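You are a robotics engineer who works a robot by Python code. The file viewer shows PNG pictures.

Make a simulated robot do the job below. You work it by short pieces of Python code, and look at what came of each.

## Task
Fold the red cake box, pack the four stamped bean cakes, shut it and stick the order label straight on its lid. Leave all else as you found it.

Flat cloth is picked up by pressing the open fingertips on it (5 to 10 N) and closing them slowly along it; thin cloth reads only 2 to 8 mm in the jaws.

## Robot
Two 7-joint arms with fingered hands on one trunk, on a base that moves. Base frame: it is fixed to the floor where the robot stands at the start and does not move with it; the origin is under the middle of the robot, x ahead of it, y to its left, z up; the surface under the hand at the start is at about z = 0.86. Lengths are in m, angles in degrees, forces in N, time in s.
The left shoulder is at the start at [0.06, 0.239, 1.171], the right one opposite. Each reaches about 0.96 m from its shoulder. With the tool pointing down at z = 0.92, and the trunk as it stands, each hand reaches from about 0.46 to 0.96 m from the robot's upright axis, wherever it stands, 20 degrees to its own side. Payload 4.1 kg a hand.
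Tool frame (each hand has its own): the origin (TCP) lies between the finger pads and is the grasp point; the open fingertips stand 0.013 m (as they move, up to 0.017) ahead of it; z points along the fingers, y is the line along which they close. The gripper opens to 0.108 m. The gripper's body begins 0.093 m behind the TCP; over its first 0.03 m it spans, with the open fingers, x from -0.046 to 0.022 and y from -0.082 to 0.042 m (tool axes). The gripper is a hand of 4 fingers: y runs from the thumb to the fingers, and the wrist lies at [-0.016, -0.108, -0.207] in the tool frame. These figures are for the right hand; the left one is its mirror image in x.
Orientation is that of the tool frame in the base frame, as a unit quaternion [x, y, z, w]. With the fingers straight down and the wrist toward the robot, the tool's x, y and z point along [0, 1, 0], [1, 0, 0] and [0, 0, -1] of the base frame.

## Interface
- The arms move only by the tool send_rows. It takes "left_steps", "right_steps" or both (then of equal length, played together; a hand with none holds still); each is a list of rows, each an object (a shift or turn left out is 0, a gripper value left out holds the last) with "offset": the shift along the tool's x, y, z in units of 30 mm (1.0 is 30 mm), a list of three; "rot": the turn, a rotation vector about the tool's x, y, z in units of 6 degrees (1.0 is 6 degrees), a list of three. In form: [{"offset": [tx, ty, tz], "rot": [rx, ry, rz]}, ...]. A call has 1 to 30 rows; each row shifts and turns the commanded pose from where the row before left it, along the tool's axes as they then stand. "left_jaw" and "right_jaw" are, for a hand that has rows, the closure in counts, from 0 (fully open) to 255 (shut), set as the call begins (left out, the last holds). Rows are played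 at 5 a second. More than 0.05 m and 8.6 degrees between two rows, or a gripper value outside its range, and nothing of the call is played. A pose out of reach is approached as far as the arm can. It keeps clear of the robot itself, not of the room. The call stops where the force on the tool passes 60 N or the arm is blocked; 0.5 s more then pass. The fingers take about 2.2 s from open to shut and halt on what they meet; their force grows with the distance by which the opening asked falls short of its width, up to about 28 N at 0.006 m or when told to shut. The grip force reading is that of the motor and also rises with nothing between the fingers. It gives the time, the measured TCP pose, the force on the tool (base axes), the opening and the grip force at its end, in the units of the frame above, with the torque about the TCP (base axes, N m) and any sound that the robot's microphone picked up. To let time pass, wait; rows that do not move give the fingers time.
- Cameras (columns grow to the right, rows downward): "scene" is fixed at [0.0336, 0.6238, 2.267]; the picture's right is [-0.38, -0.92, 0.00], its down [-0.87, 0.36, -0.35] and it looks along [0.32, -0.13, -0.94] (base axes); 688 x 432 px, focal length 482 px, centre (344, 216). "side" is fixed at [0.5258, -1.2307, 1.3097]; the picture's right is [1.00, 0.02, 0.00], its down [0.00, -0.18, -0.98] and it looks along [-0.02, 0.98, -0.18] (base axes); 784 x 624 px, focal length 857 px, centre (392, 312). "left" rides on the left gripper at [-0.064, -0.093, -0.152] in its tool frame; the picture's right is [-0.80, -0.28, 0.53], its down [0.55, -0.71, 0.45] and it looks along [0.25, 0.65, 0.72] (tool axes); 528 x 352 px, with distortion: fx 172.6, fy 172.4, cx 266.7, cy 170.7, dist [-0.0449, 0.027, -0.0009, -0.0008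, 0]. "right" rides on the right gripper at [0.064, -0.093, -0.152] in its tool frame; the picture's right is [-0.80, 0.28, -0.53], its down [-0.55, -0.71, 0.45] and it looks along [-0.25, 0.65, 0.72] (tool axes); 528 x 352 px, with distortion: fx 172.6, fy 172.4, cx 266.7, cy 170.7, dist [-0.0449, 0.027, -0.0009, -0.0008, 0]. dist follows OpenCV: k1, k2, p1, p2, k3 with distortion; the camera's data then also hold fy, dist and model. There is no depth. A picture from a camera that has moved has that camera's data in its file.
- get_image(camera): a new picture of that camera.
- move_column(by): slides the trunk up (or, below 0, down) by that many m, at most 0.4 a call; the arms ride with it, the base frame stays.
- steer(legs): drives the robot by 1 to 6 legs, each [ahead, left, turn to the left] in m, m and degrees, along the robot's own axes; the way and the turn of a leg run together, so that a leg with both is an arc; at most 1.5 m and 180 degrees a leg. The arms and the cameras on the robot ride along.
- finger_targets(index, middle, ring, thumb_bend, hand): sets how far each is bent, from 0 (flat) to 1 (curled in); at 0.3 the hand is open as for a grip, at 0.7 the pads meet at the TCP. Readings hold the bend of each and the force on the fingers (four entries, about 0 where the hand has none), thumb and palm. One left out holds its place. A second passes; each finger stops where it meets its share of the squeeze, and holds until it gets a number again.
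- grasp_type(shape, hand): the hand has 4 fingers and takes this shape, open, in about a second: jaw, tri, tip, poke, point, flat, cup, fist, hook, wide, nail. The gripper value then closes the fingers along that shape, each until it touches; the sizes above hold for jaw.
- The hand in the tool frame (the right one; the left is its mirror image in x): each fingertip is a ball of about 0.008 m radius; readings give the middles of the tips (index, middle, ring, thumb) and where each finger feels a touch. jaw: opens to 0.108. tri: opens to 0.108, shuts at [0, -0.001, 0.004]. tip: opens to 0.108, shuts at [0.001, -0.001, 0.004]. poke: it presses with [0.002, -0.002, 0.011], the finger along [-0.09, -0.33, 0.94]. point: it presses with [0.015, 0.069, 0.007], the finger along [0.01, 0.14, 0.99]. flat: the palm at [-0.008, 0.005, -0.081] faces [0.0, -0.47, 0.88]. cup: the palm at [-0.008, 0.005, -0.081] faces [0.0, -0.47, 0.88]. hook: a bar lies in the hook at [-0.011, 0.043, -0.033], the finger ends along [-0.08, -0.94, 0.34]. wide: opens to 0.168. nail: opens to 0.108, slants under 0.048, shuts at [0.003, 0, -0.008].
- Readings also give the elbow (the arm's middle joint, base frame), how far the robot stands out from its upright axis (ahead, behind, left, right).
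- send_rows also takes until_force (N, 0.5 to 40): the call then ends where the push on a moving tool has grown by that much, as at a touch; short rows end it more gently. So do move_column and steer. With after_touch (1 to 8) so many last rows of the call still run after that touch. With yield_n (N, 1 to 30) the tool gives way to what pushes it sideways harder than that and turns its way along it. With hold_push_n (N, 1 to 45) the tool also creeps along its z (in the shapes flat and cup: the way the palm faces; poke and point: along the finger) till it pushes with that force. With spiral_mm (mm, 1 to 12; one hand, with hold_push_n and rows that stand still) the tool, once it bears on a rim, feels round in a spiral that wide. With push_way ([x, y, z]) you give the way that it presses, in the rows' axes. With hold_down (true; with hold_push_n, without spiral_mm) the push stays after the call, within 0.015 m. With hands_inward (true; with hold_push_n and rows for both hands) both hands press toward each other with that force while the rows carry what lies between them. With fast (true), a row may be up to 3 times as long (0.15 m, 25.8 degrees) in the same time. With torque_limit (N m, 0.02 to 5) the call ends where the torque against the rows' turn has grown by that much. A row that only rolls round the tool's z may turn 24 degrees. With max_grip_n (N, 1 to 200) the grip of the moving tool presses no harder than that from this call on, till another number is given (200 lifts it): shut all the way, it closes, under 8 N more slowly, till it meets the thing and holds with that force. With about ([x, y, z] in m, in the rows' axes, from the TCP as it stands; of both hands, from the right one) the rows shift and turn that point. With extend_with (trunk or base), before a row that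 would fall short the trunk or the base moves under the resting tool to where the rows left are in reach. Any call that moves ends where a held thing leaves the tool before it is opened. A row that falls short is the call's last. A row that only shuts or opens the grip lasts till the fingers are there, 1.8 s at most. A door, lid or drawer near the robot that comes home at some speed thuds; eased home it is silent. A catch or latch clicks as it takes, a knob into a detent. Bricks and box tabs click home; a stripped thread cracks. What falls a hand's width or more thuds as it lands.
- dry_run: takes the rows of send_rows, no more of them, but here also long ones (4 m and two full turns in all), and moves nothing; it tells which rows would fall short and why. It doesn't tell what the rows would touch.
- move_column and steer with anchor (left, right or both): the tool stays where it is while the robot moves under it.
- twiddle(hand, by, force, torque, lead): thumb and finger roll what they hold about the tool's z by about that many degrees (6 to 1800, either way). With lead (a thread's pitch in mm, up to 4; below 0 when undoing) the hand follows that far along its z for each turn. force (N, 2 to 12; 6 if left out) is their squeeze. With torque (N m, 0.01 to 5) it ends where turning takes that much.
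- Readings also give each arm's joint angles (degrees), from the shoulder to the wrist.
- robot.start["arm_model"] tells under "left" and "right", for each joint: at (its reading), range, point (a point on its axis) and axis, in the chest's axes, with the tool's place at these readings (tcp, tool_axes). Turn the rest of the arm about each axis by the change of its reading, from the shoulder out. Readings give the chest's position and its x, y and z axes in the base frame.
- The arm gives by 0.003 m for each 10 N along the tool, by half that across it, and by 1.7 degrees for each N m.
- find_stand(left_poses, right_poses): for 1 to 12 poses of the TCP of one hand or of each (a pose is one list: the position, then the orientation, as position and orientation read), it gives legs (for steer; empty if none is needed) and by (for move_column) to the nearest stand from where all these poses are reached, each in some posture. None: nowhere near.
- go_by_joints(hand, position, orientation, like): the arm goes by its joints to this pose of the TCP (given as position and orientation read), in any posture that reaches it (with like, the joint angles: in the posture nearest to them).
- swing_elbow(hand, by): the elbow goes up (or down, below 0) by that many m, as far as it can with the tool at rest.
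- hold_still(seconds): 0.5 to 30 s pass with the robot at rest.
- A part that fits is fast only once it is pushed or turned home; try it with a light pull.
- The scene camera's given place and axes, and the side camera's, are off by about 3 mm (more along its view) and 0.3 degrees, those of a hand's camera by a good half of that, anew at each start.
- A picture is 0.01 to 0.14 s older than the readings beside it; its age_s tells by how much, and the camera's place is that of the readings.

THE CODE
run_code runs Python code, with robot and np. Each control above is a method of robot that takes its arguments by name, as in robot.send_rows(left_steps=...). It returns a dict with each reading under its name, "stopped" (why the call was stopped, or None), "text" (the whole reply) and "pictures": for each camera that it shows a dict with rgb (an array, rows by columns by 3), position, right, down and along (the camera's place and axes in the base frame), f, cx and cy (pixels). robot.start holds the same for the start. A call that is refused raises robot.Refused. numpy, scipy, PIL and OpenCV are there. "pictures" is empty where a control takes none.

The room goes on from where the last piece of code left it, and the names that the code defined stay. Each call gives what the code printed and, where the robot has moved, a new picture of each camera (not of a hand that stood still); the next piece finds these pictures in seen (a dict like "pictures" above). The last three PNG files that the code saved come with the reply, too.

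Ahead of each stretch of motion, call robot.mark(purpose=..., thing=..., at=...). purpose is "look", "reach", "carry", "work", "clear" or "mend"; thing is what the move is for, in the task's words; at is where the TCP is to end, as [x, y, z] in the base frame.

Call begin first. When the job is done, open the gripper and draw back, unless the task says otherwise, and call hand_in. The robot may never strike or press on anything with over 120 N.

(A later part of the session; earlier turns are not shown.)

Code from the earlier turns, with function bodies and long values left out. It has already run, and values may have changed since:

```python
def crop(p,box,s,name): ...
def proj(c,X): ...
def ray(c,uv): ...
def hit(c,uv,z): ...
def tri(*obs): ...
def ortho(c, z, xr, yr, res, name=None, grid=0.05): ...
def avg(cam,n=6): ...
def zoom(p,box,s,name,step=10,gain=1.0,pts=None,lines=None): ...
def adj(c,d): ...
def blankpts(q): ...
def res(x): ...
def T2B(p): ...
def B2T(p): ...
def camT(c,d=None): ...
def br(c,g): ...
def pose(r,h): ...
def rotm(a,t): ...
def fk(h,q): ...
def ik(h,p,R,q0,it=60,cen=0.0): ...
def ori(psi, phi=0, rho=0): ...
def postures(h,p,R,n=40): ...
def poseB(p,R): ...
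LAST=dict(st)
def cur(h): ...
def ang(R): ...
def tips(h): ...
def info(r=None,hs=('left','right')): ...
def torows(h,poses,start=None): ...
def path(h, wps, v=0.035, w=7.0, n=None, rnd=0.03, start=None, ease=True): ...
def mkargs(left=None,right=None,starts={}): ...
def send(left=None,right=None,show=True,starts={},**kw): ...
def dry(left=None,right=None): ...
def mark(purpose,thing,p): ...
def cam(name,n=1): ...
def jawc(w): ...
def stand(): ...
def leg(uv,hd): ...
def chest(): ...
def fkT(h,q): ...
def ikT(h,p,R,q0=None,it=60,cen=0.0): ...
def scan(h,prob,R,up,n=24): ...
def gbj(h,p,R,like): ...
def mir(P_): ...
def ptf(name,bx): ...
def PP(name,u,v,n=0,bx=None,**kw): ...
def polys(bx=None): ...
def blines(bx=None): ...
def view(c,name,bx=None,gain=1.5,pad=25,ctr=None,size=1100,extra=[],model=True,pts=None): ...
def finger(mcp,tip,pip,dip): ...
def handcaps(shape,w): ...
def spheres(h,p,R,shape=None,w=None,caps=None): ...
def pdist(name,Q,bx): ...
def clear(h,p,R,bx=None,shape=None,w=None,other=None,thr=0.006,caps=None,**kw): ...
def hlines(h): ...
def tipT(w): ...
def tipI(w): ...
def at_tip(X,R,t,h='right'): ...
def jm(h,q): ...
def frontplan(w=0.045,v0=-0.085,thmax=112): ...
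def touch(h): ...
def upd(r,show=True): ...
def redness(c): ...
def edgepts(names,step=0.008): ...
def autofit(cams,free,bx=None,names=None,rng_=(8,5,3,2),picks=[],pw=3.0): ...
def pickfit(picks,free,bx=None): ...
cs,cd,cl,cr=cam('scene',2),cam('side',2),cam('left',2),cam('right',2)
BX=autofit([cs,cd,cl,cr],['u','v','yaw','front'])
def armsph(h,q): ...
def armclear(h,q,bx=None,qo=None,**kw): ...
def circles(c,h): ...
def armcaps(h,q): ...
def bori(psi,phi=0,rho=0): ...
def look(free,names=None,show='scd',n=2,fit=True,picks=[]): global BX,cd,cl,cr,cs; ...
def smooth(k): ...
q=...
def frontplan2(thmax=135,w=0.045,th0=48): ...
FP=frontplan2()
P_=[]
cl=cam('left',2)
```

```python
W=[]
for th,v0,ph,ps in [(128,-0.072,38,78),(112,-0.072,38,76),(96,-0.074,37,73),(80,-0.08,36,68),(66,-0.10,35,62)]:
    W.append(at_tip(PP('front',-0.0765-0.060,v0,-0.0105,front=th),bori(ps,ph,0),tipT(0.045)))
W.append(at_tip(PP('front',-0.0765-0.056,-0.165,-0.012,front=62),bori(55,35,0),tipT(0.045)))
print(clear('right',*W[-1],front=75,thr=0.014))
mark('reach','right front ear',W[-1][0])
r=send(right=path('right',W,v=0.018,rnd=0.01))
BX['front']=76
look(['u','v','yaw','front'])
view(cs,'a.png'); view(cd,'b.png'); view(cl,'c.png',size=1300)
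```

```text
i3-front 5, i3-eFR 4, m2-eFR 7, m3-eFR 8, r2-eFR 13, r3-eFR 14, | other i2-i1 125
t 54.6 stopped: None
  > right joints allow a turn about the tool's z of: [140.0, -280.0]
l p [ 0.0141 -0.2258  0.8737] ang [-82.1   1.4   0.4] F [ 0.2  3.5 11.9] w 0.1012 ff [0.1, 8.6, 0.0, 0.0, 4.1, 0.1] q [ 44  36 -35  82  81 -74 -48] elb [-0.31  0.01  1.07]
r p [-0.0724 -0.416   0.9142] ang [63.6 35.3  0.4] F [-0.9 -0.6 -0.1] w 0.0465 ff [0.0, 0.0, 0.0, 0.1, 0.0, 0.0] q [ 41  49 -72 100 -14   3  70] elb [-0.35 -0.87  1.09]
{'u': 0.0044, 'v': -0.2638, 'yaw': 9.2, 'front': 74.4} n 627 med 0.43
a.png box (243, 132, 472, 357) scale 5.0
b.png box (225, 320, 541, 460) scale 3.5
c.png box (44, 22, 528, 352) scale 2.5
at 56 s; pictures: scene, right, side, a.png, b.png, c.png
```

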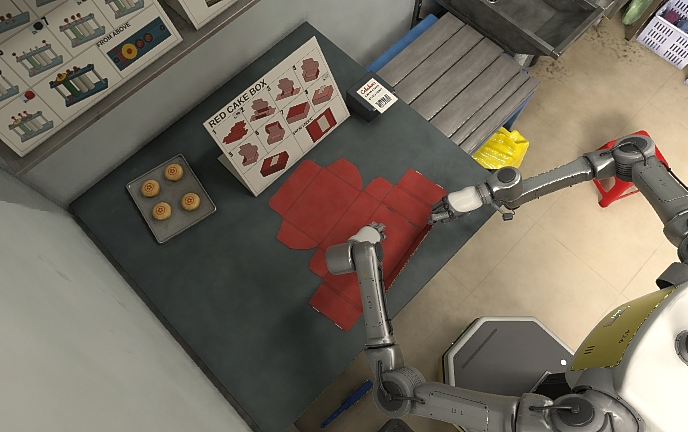

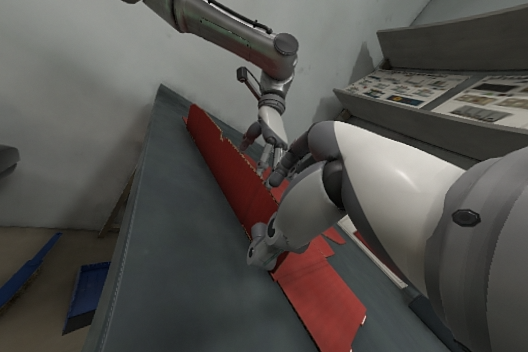

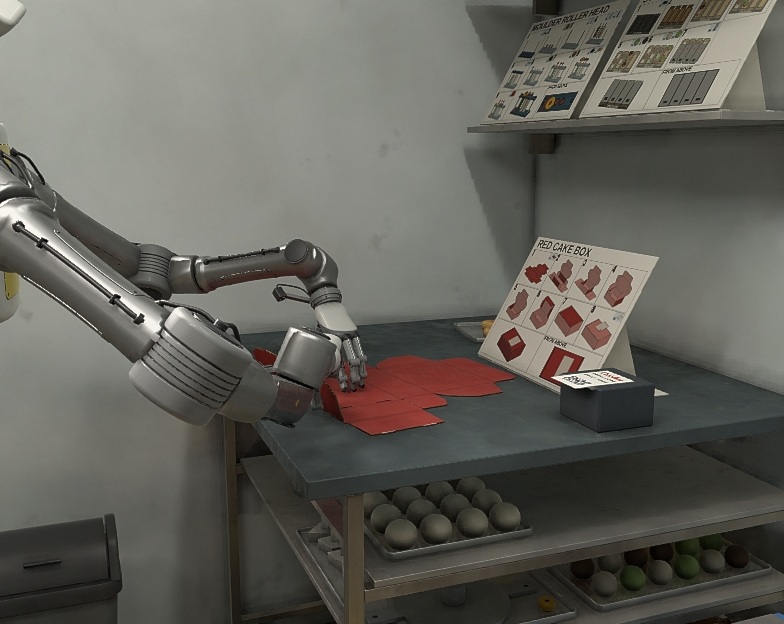

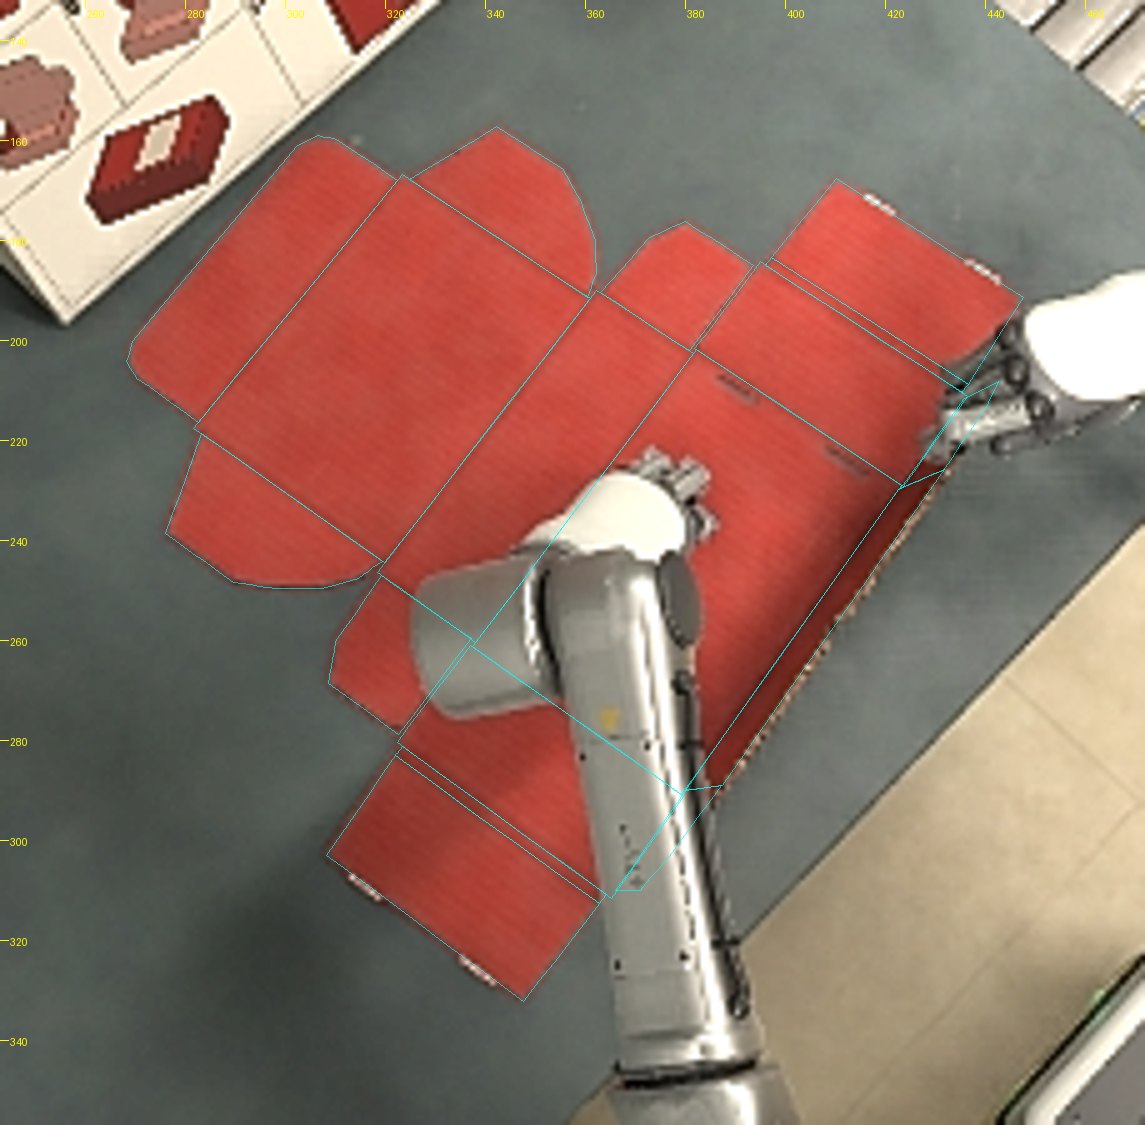

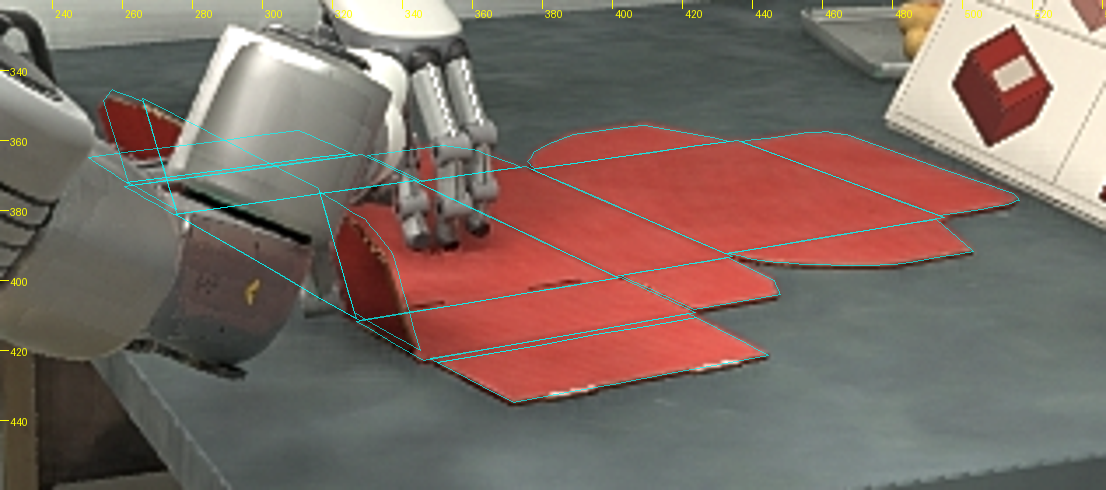

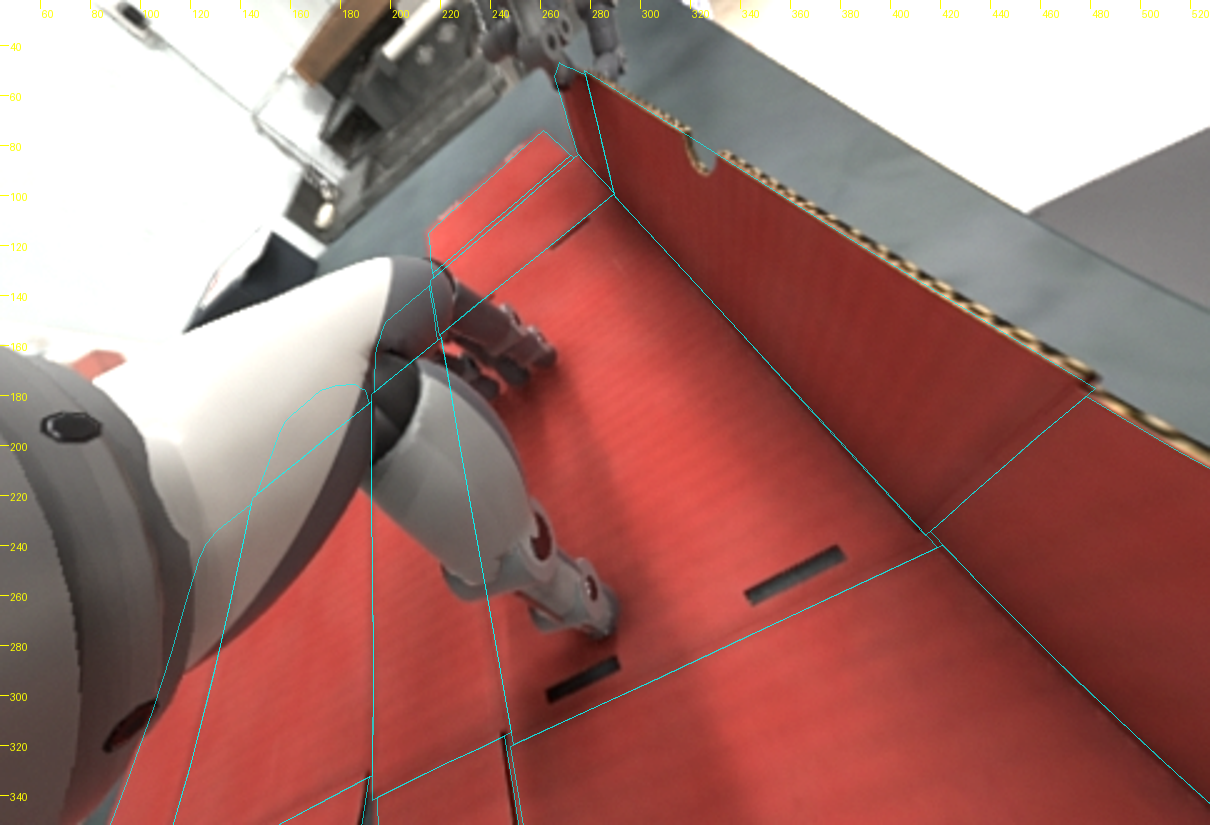

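```python
BX['front']=73
def earplan(es):
    out=[]
    for e in es:
        R=bori(55+0.36*max(e,0),42,0); X=PP('eFR',-0.0765-0.058,-0.1155-0.046,-0.0105,eFR=e); out.append((e,at_tip(X,R,tipT(0.046))))
    return out
EP=earplan(np.arange(0,141,10))
q=LAST['right_joint angles']
for e,(p,R) in EP:
    q,er,pts=ikT('right',p,R,q,it=30)
    print(e,clear('right',p,R,eFR=e,thr=0.014),jm('right',q),armclear('right',q,eFR=e))
print(clear('right',*cur('right'),thr=0.014))
```

```text
0 t2-eFR 11, t3-eFR 1, | other i2-i1 126 j4:48 arm: table 41 box 140(iR) other 323 wall 920
10 t2-eFR 13, t3-eFR 1, | other i2-palm 123 j4:52 arm: table 43 box 129(iR) other 318 wall 925
20 t3-eFR 1, | other i2-palm 119 j4:55 arm: table 46 box 118(iR) other 313 wall 925
30 t3-eFR 1, | other i2-palm 115 j4:59 arm: table 48 box 108(iR) other 307 wall 925
40 t3-eFR 1, | other i2-palm 109 j4:63 arm: table 50 box 99(iR) other 299 wall 923
50 t3-eFR 2, | other i2-palm 103 j2:64 arm: table 52 box 91(iR) other 292 wall 919
60 t3-eFR 2, | other i2-palm 97 j2:63 arm: table 54 box 84(iR) other 283 wall 912
70 t3-eFR 1, | other i2-palm 91 j2:61 arm: table 55 box 78(iR) other 274 wall 905
80 t3-eFR 1, | other i2-palm 84 j2:59 arm: table 57 box 73(iR) other 264 wall 895
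90 t3-eFR 1, | other i2-palm 79 j2:56 arm: table 57 box 70(iR) other 254 wall 885
100 t3-eFR 1, | other i2-palm 74 j4:53 arm: table 58 box 67(iR) other 243 wall 874
110 t3-eFR 1, | other i2-palm 70 j4:49 arm: table 58 box 64(iR) other 233 wall 862
120 t3-eFR 1, | other r1-palm 63 j4:45 arm: table 58 box 61(iR) other 222 wall 850
130 t3-eFR 1, | other r1-palm 57 j6:41 arm: table 58 box 58(iR) other 211 wall 838
140 t3-eFR 1, | other r1-palm 52 j6:36 arm: table 57 box 55(iR) other 201 wall 826
i3-front 4, i3-eFR 4, m2-eFR 6, m3-eFR 7, r2-eFR 11, r3-eFR 12, | other i2-i1 124
at 56 s; pictures: none, as the robot has not moved
```

```python
EP=earplan(list(np.arange(-8,135,9))+[138])
P_=path('right',[EP[0][1]],v=0.008,w=4)+[a for e,a in EP[1:]]
mark('work','right front ear',P_[-1][0])
r=send(right=P_,until_force=4)
print(tips('right'),touch('right'))
BX['eFR']=138
look(['u','v','yaw'],names=['lid','flap','wL','wR','iL','iR','eBL','eBR'])
view(cs,'a.png'); view(cl,'c.png',size=1300); view(cr,'b.png')
```

```text
t 63.1 stopped: None
  > right joints allow a turn about the tool's z of: [150.0, -20.0]
l p [ 0.0126 -0.2266  0.8732] ang [-82.1   1.7   0.5] F [ 0.9 -2.4 12. ] w 0.102 ff [0.1, 5.7, 0.0, 0.0, 6.7, 0.1] q [ 44  36 -35  83  81 -74 -48] elb [-0.31  0.01  1.07]
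r p [-0.0484 -0.3352  0.9419] ang [113.8  42.   -0. ] F [ 0.6  1.  -0.8] w 0.0449 ff [0.0, 0.0, 0.0, 0.1, 0.7, 0.0] q [ 65  23 -87  43  -9  76  63] elb [-0.23 -0.68  1.12]
[[-0.0549 -0.3193  0.9677]
 [-0.0247 -0.3653  0.9773]
 [-0.0048 -0.3663  0.9813]
 [-0.0353 -0.3604  0.927 ]] [None, None, None, array([-0.0431, -0.3549,  0.9216])]
{'u': 0.0047, 'v': -0.2633, 'yaw': 9.1} n 345 med 0.21
a.png box (243, 132, 472, 357) scale 5.0
c.png box (39, 25, 528, 352) scale 2.5
b.png box (0, 151, 528, 352) scale 2.0
at 63 s; pictures: scene, right, side, a.png, c.png, b.png
```

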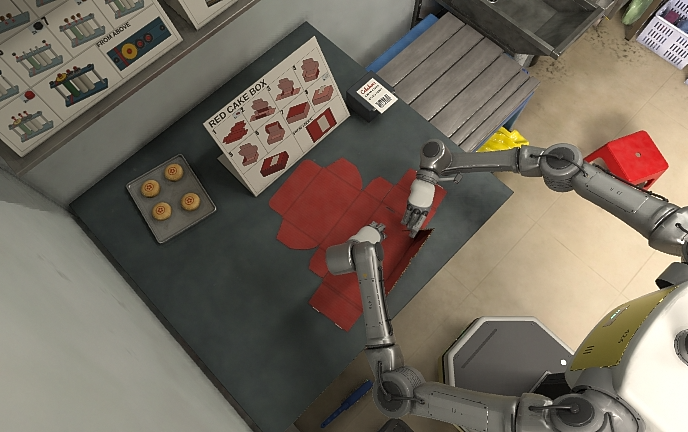

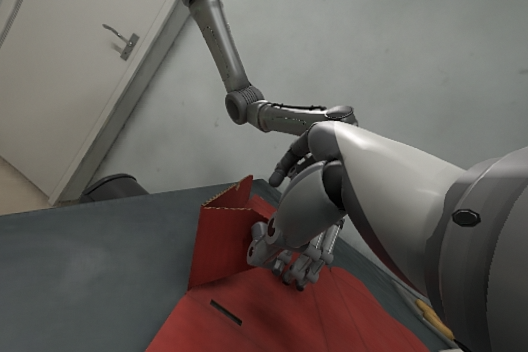

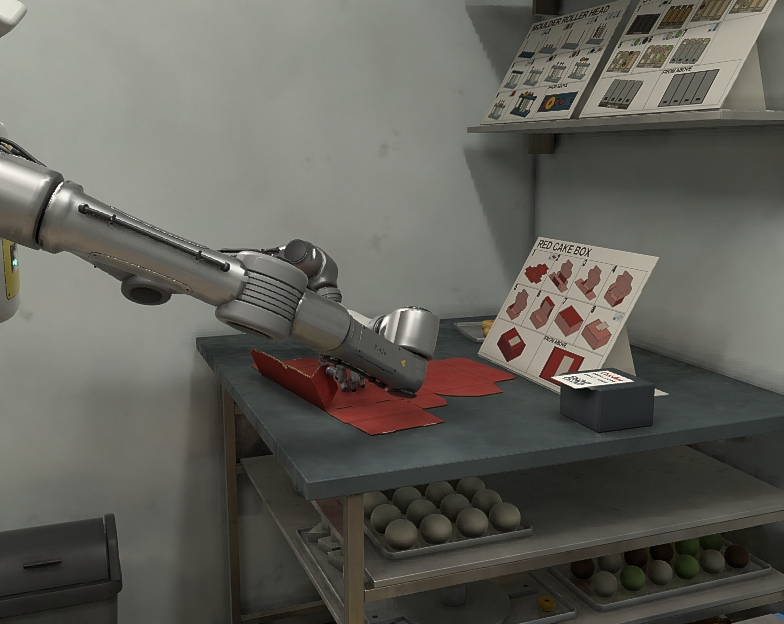

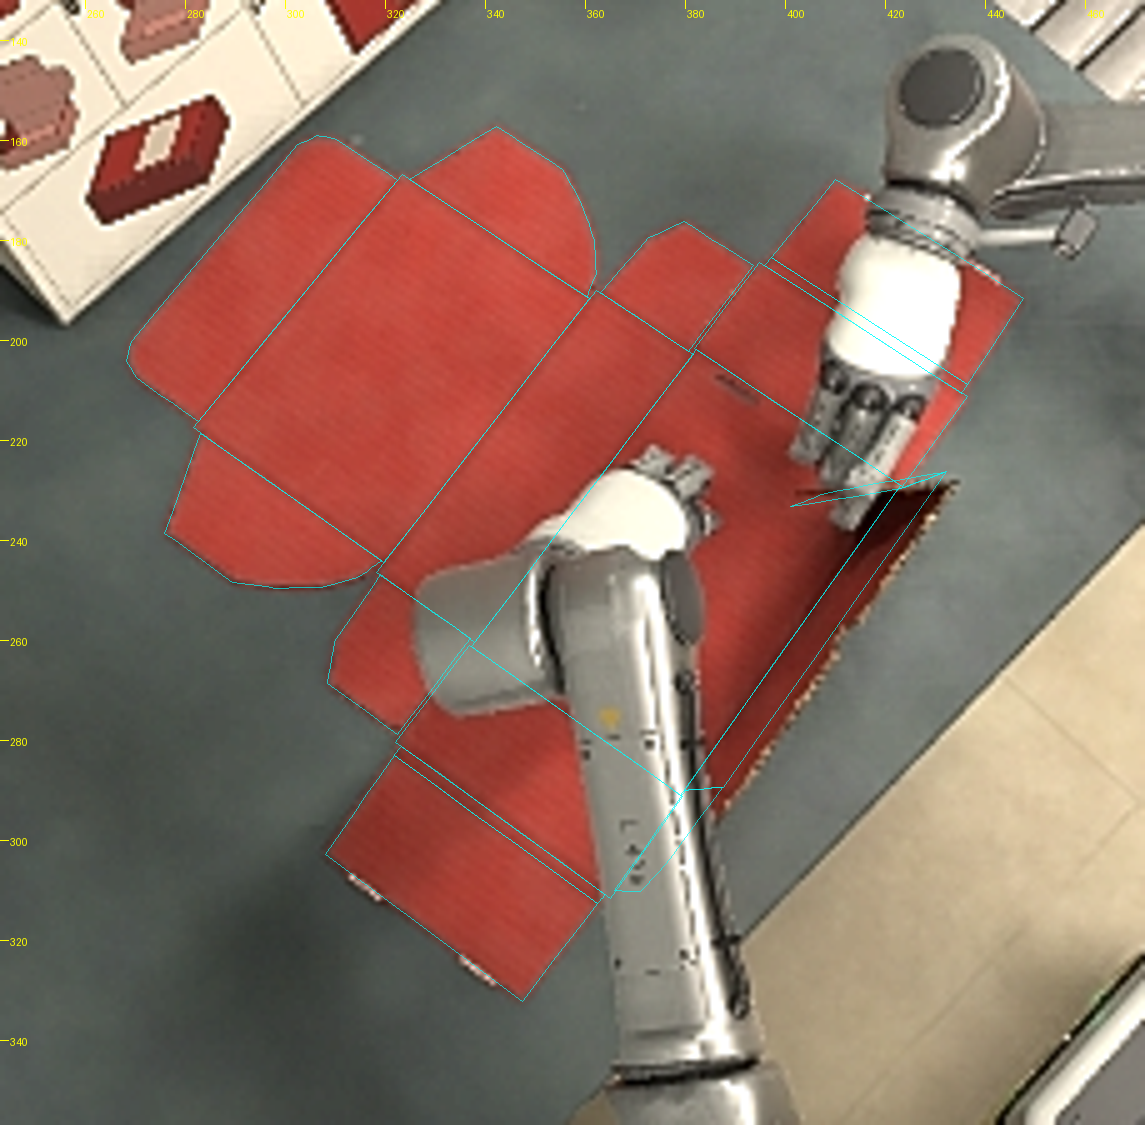

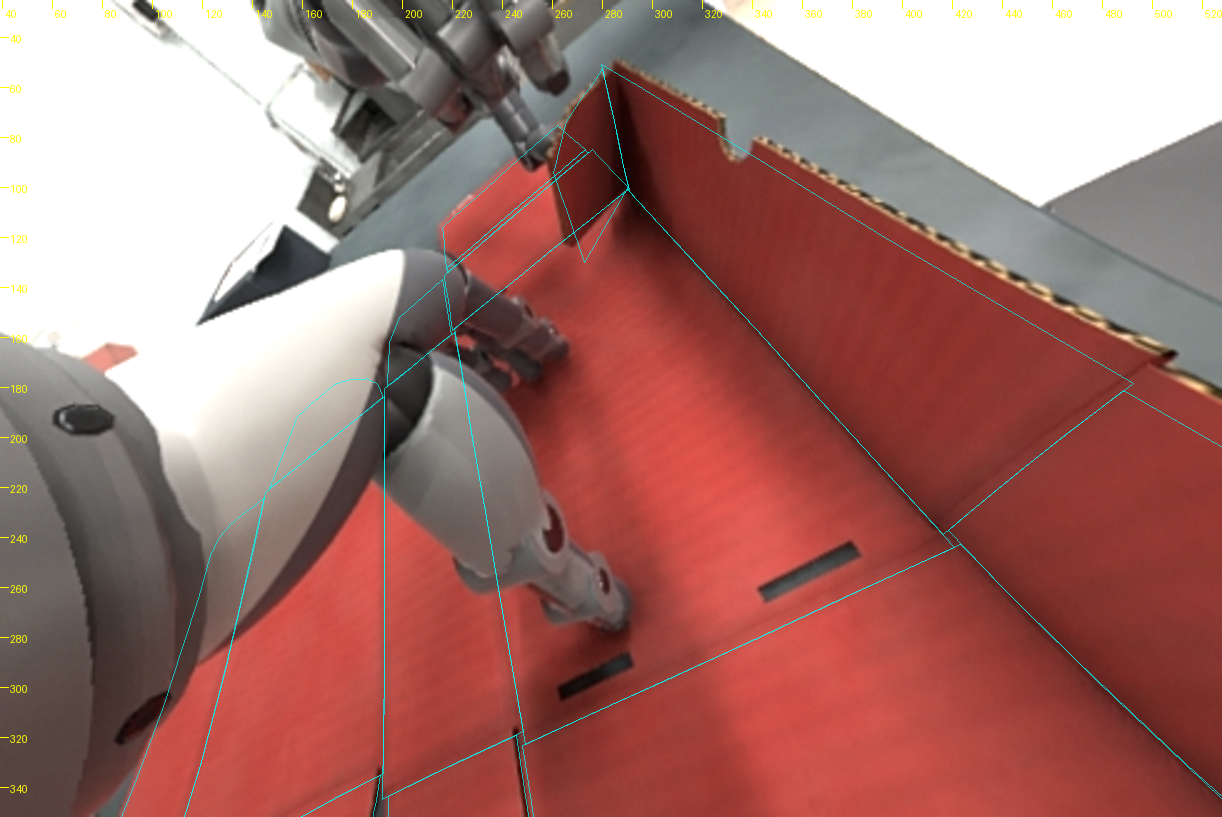

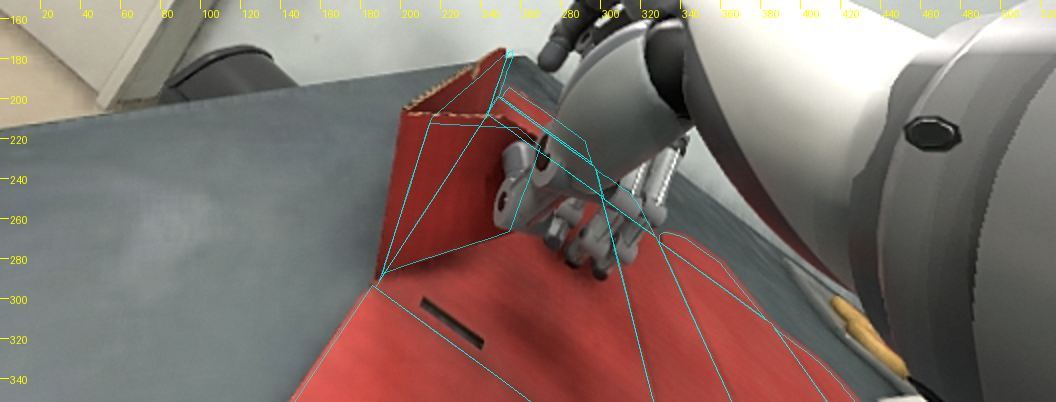

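```python
P_=[]
for e in (138,144,150,155):
    R=bori(104,42,0); X=PP('eFR',-0.0765-0.056,-0.1155-0.046,-0.0105,eFR=e,front=66); P_.append(at_tip(X,R,tipT(0.046)))
print(clear('right',*P_[-1],eFR=155,front=66,thr=0.014))
r=send(right=P_,until_force=3)
print(tips('right'),touch('right'))
cl,cr,cs=cam('left',2),cam('right',2),cam('scene',2)
BX['eFR']=150;BX['front']=65
view(cl,'c.png',size=1300); view(cr,'b.png')
```

```text
t2-eFR 10, t3-eFR 1, | other r1-palm 52
t 64.5 stopped: None
  > right joints allow a turn about the tool's z of: [260.0, -40.0]
l p [ 0.0125 -0.2265  0.8732] ang [-82.2   1.5   0.6] F [ 0.5 -1.  11.9] w 0.102 ff [0.0, 5.9, 0.0, 0.0, 6.1, 0.0] q [ 44  36 -35  83  81 -74 -48] elb [-0.31  0.01  1.07]
r p [-0.0677 -0.3259  0.9397] ang [113.2  41.9  -0.1] F [-0.5  0.1  0.5] w 0.0448 ff [0.0, 0.1, 0.1, 0.0, 0.8, 0.1] q [ 63  25 -85  51 -10  71  64] elb [-0.24 -0.7   1.13]
[[-0.0741 -0.3099  0.9655]
 [-0.0444 -0.3562  0.9752]
 [-0.0245 -0.3574  0.9792]
 [-0.0547 -0.3517  0.9257]] [None, None, None, array([-0.0624, -0.3459,  0.9206])]
c.png box (39, 22, 528, 352) scale 2.5
b.png box (0, 153, 528, 352) scale 2.0
at 65 s; pictures: scene, right, side, c.png, b.png
```

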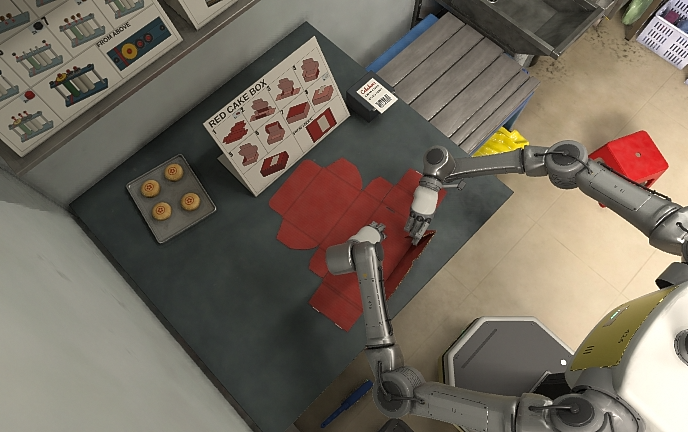

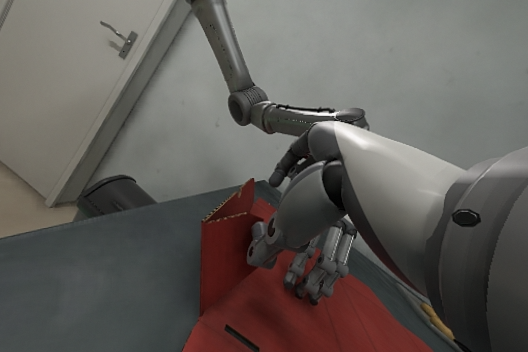

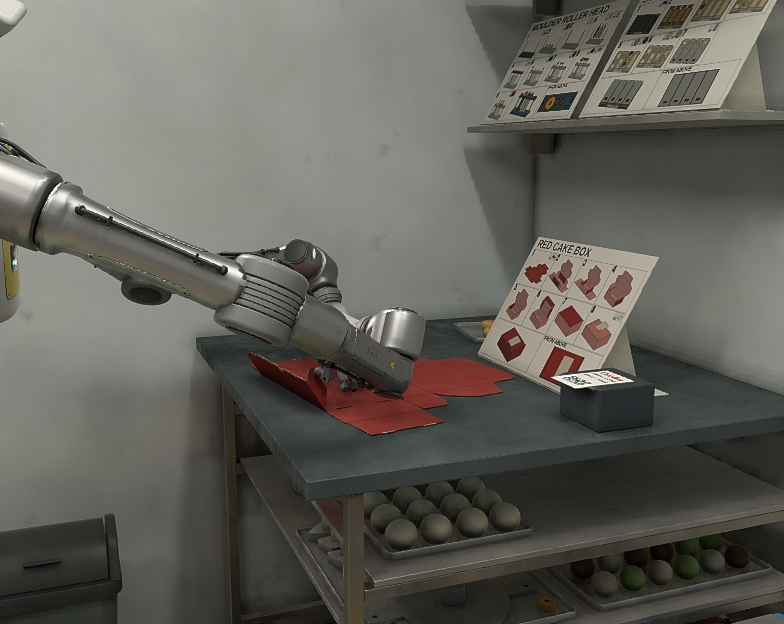

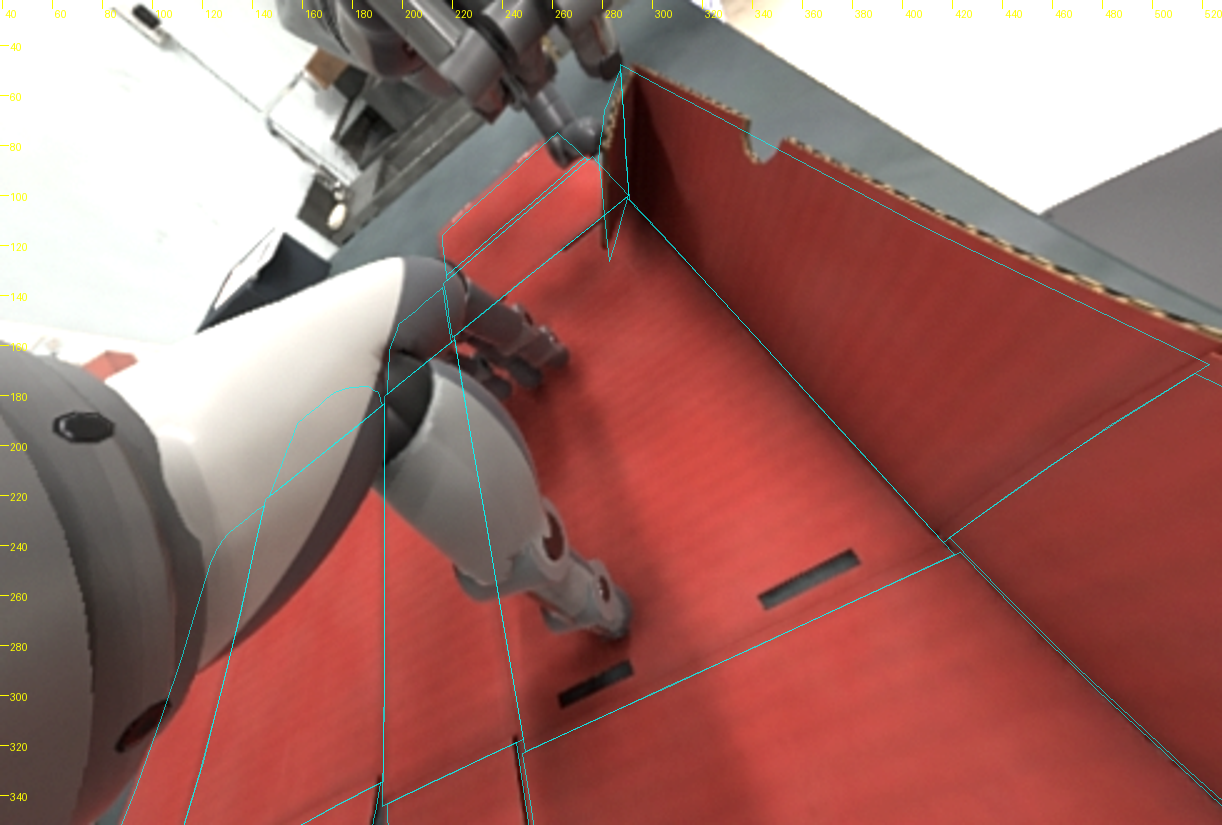

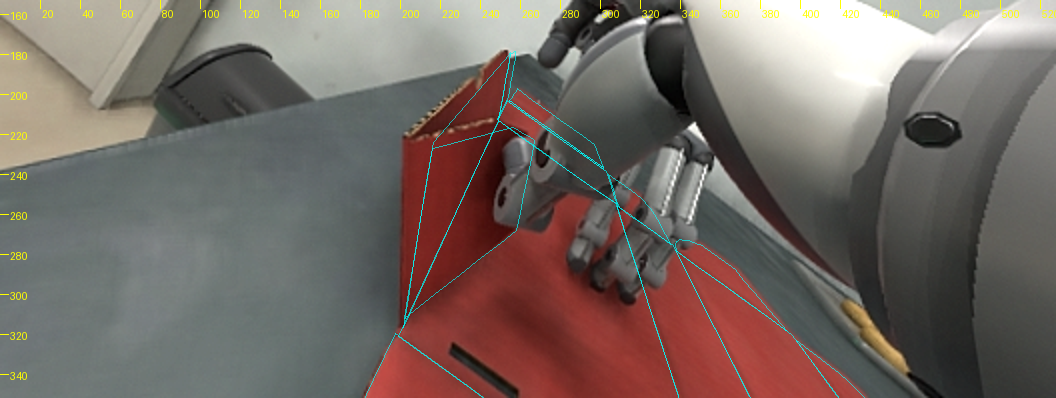

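```python
W=[]
for e,fr in [(130,68),(105,72),(80,73),(58,73)]:
    W.append(at_tip(PP('eFR',-0.0765-0.057,-0.1155-0.046,-0.0105,eFR=e,front=fr),bori(55+0.36*e,42,0),tipT(0.046)))
W.append((np.array([-0.02,-0.50,0.99]),ori(65,28,0)))
mark('clear','right front ear',W[-1][0])
r=send(right=path('right',W,v=0.022,rnd=0.012))
BX.update(front=73,eFR=72)
look(['u','v','yaw','front','eFR'])
view(cs,'a.png'); view(cl,'c.png',size=1300); view(cr,'b.png')
```

```text
t 68.6 stopped: None
  > right joints allow a turn about the tool's z of: [160.0, -360.0]
l p [ 0.0124 -0.2263  0.8735] ang [-82.2   1.8   0.5] F [-0.1  0.8 13.1] w 0.1023 ff [0.0, 7.9, 0.1, 0.0, 4.7, 0.1] q [ 44  36 -35  82  81 -74 -48] elb [-0.31  0.01  1.07]
r p [-0.0212 -0.5002  0.9889] ang [64.7 27.9  0.2] F [-0.1 -0.6  0. ] w 0.0449 ff [0.0, 0.0, 0.1, 0.0, 0.0, 0.0] q [ 60  62 -83  96 -15  14  87] elb [-0.32 -0.91  1.21]
{'u': 0.0035, 'v': -0.2635, 'yaw': 9.0, 'front': 60.6, 'eFR': 78.3} n 639 med 0.42
a.png box (243, 132, 473, 357) scale 5.0
c.png box (41, 22, 528, 352) scale 2.5
b.png box (137, 72, 331, 331) scale 4.0
at 69 s; pictures: scene, right, side, a.png, c.png, b.png
```

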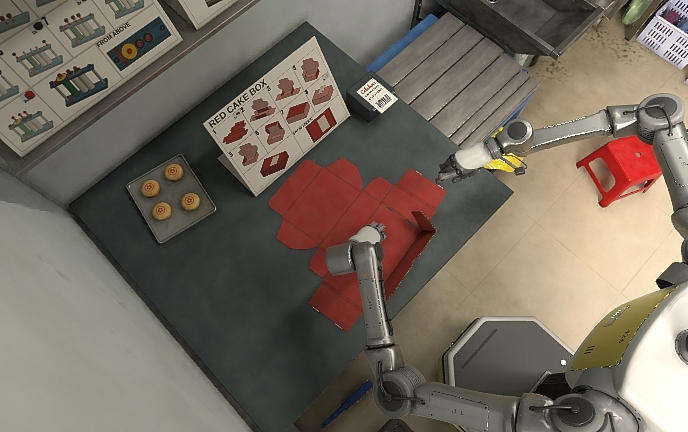

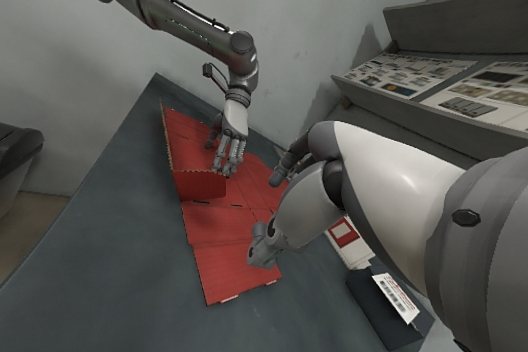

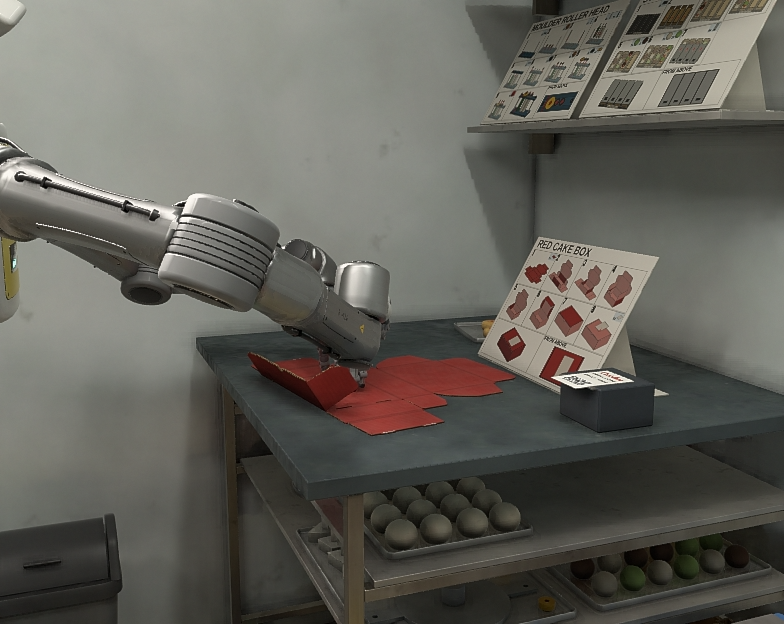

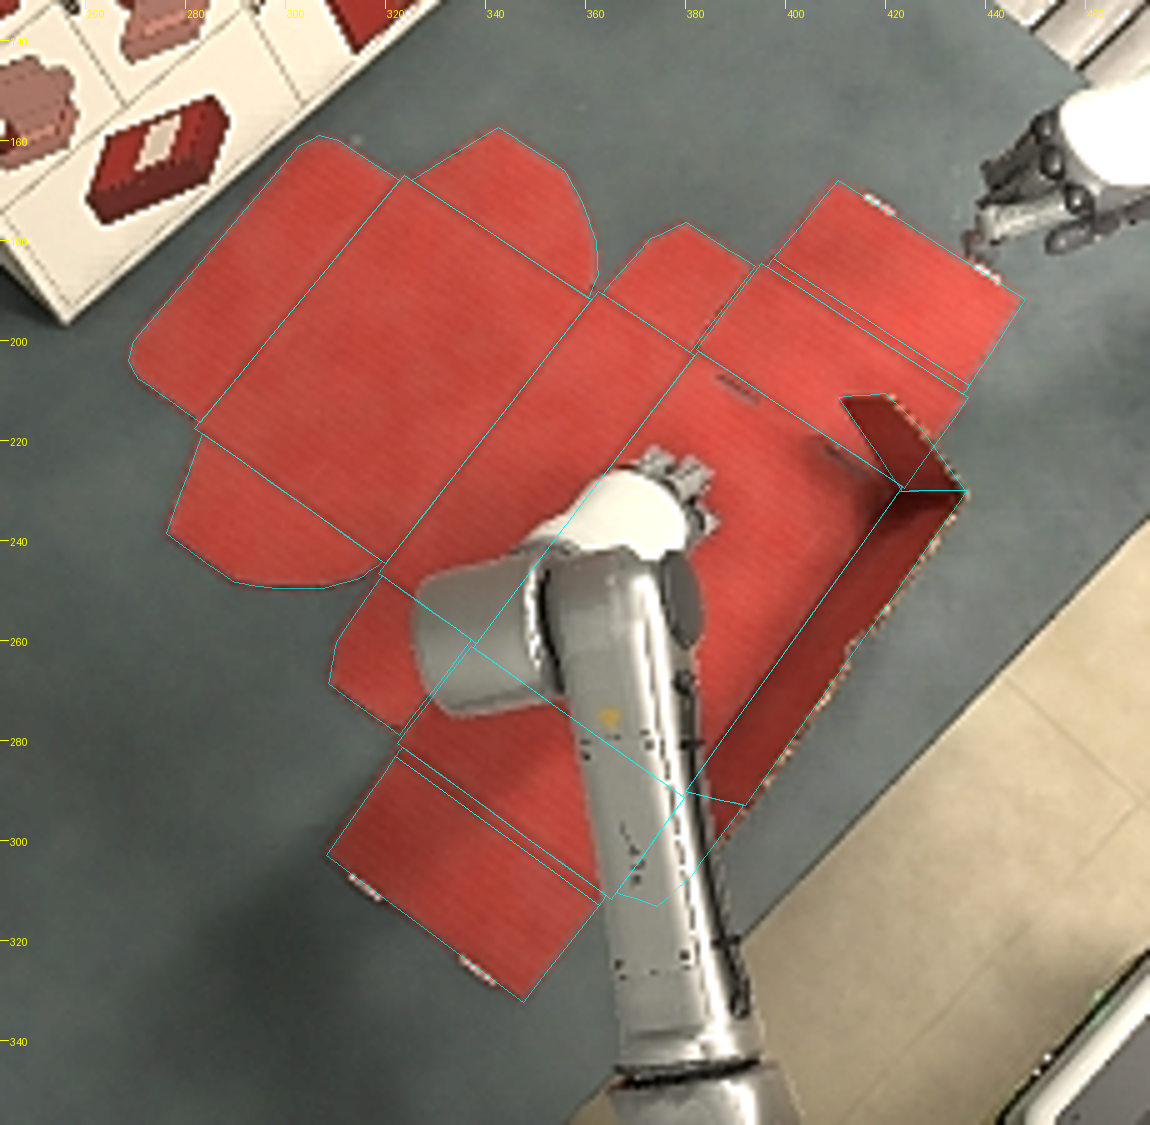

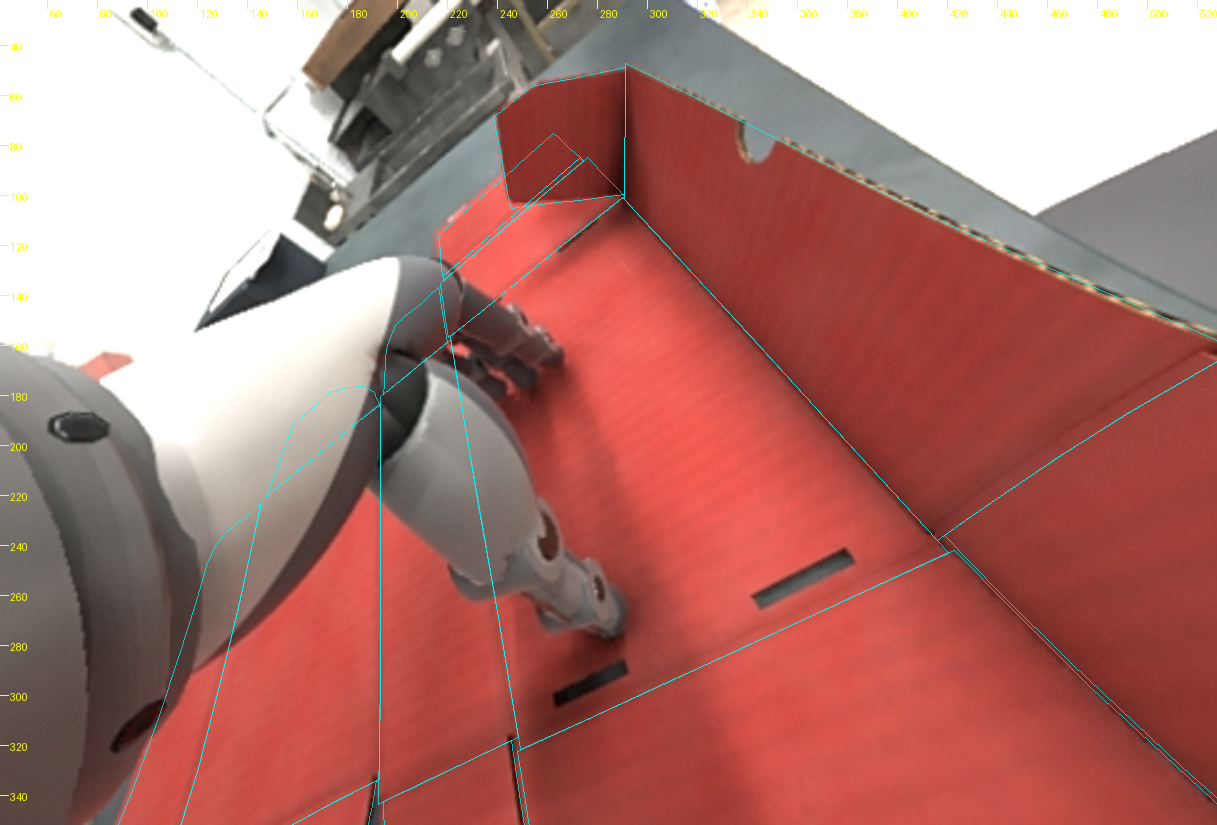

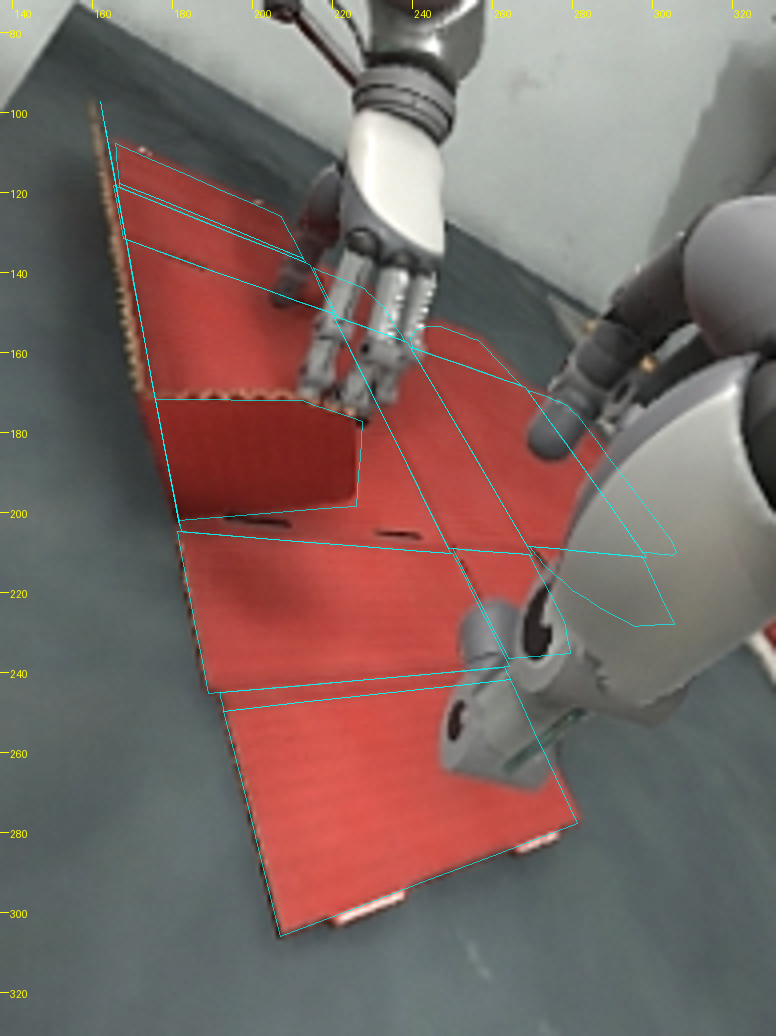

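```python
p,R=cur('left'); c0=np.array([BX['u'],BX['v'],0]); Rz=rotm([0,0,1],np.radians(-BX['yaw']))
c1=np.array([-0.055,-0.32,0]); tgt=c1+Rz@(p-c0)
mark('carry','red cake box',tgt)
r=send(left=path('left',[(tgt,Rz@R)],v=0.007,w=2),hold_push_n=12,hold_down=True)
BX.update(u=-0.055,v=-0.32,yaw=0)
cs=cam('scene',2); BX=autofit([cs],['u','v','yaw'],rng_=(10,6,3,2))
look(['u','v','yaw','front','eFR'])
view(cs,'a.png')
```

```text
t 71.6 stopped: None
  > left joints allow a turn about the tool's z of: [140.0, -160.0]
l p [-0.0382 -0.2825  0.8749] ang [-90.5   1.6   0.5] F [ 3.9  3.  11.9] w 0.1019 ff [0.0, 7.2, 0.0, 0.0, 5.1, 0.0] q [ 42  34 -38  92  80 -75 -46] elb [-0.32  0.01  1.05]
r p [-0.0202 -0.4992  0.9896] ang [64.7 27.9  0.2] F [ 0.7  0.6 -0.5] w 0.0449 ff [0.0, 0.0, 0.0, 0.0, 0.0, 0.0] q [ 60  62 -83  96 -15  14  87] elb [-0.32 -0.91  1.21]
{'u': -0.0337, 'v': -0.3418, 'yaw': -0.4} n 45 med 0.69
{'u': -0.0273, 'v': -0.342, 'yaw': 1.1, 'front': 55.5, 'eFR': 90.7} n 156 med 0.74
a.png box (275, 117, 504, 339) scale 5.0
at 72 s; pictures: scene, left, side, a.png
```

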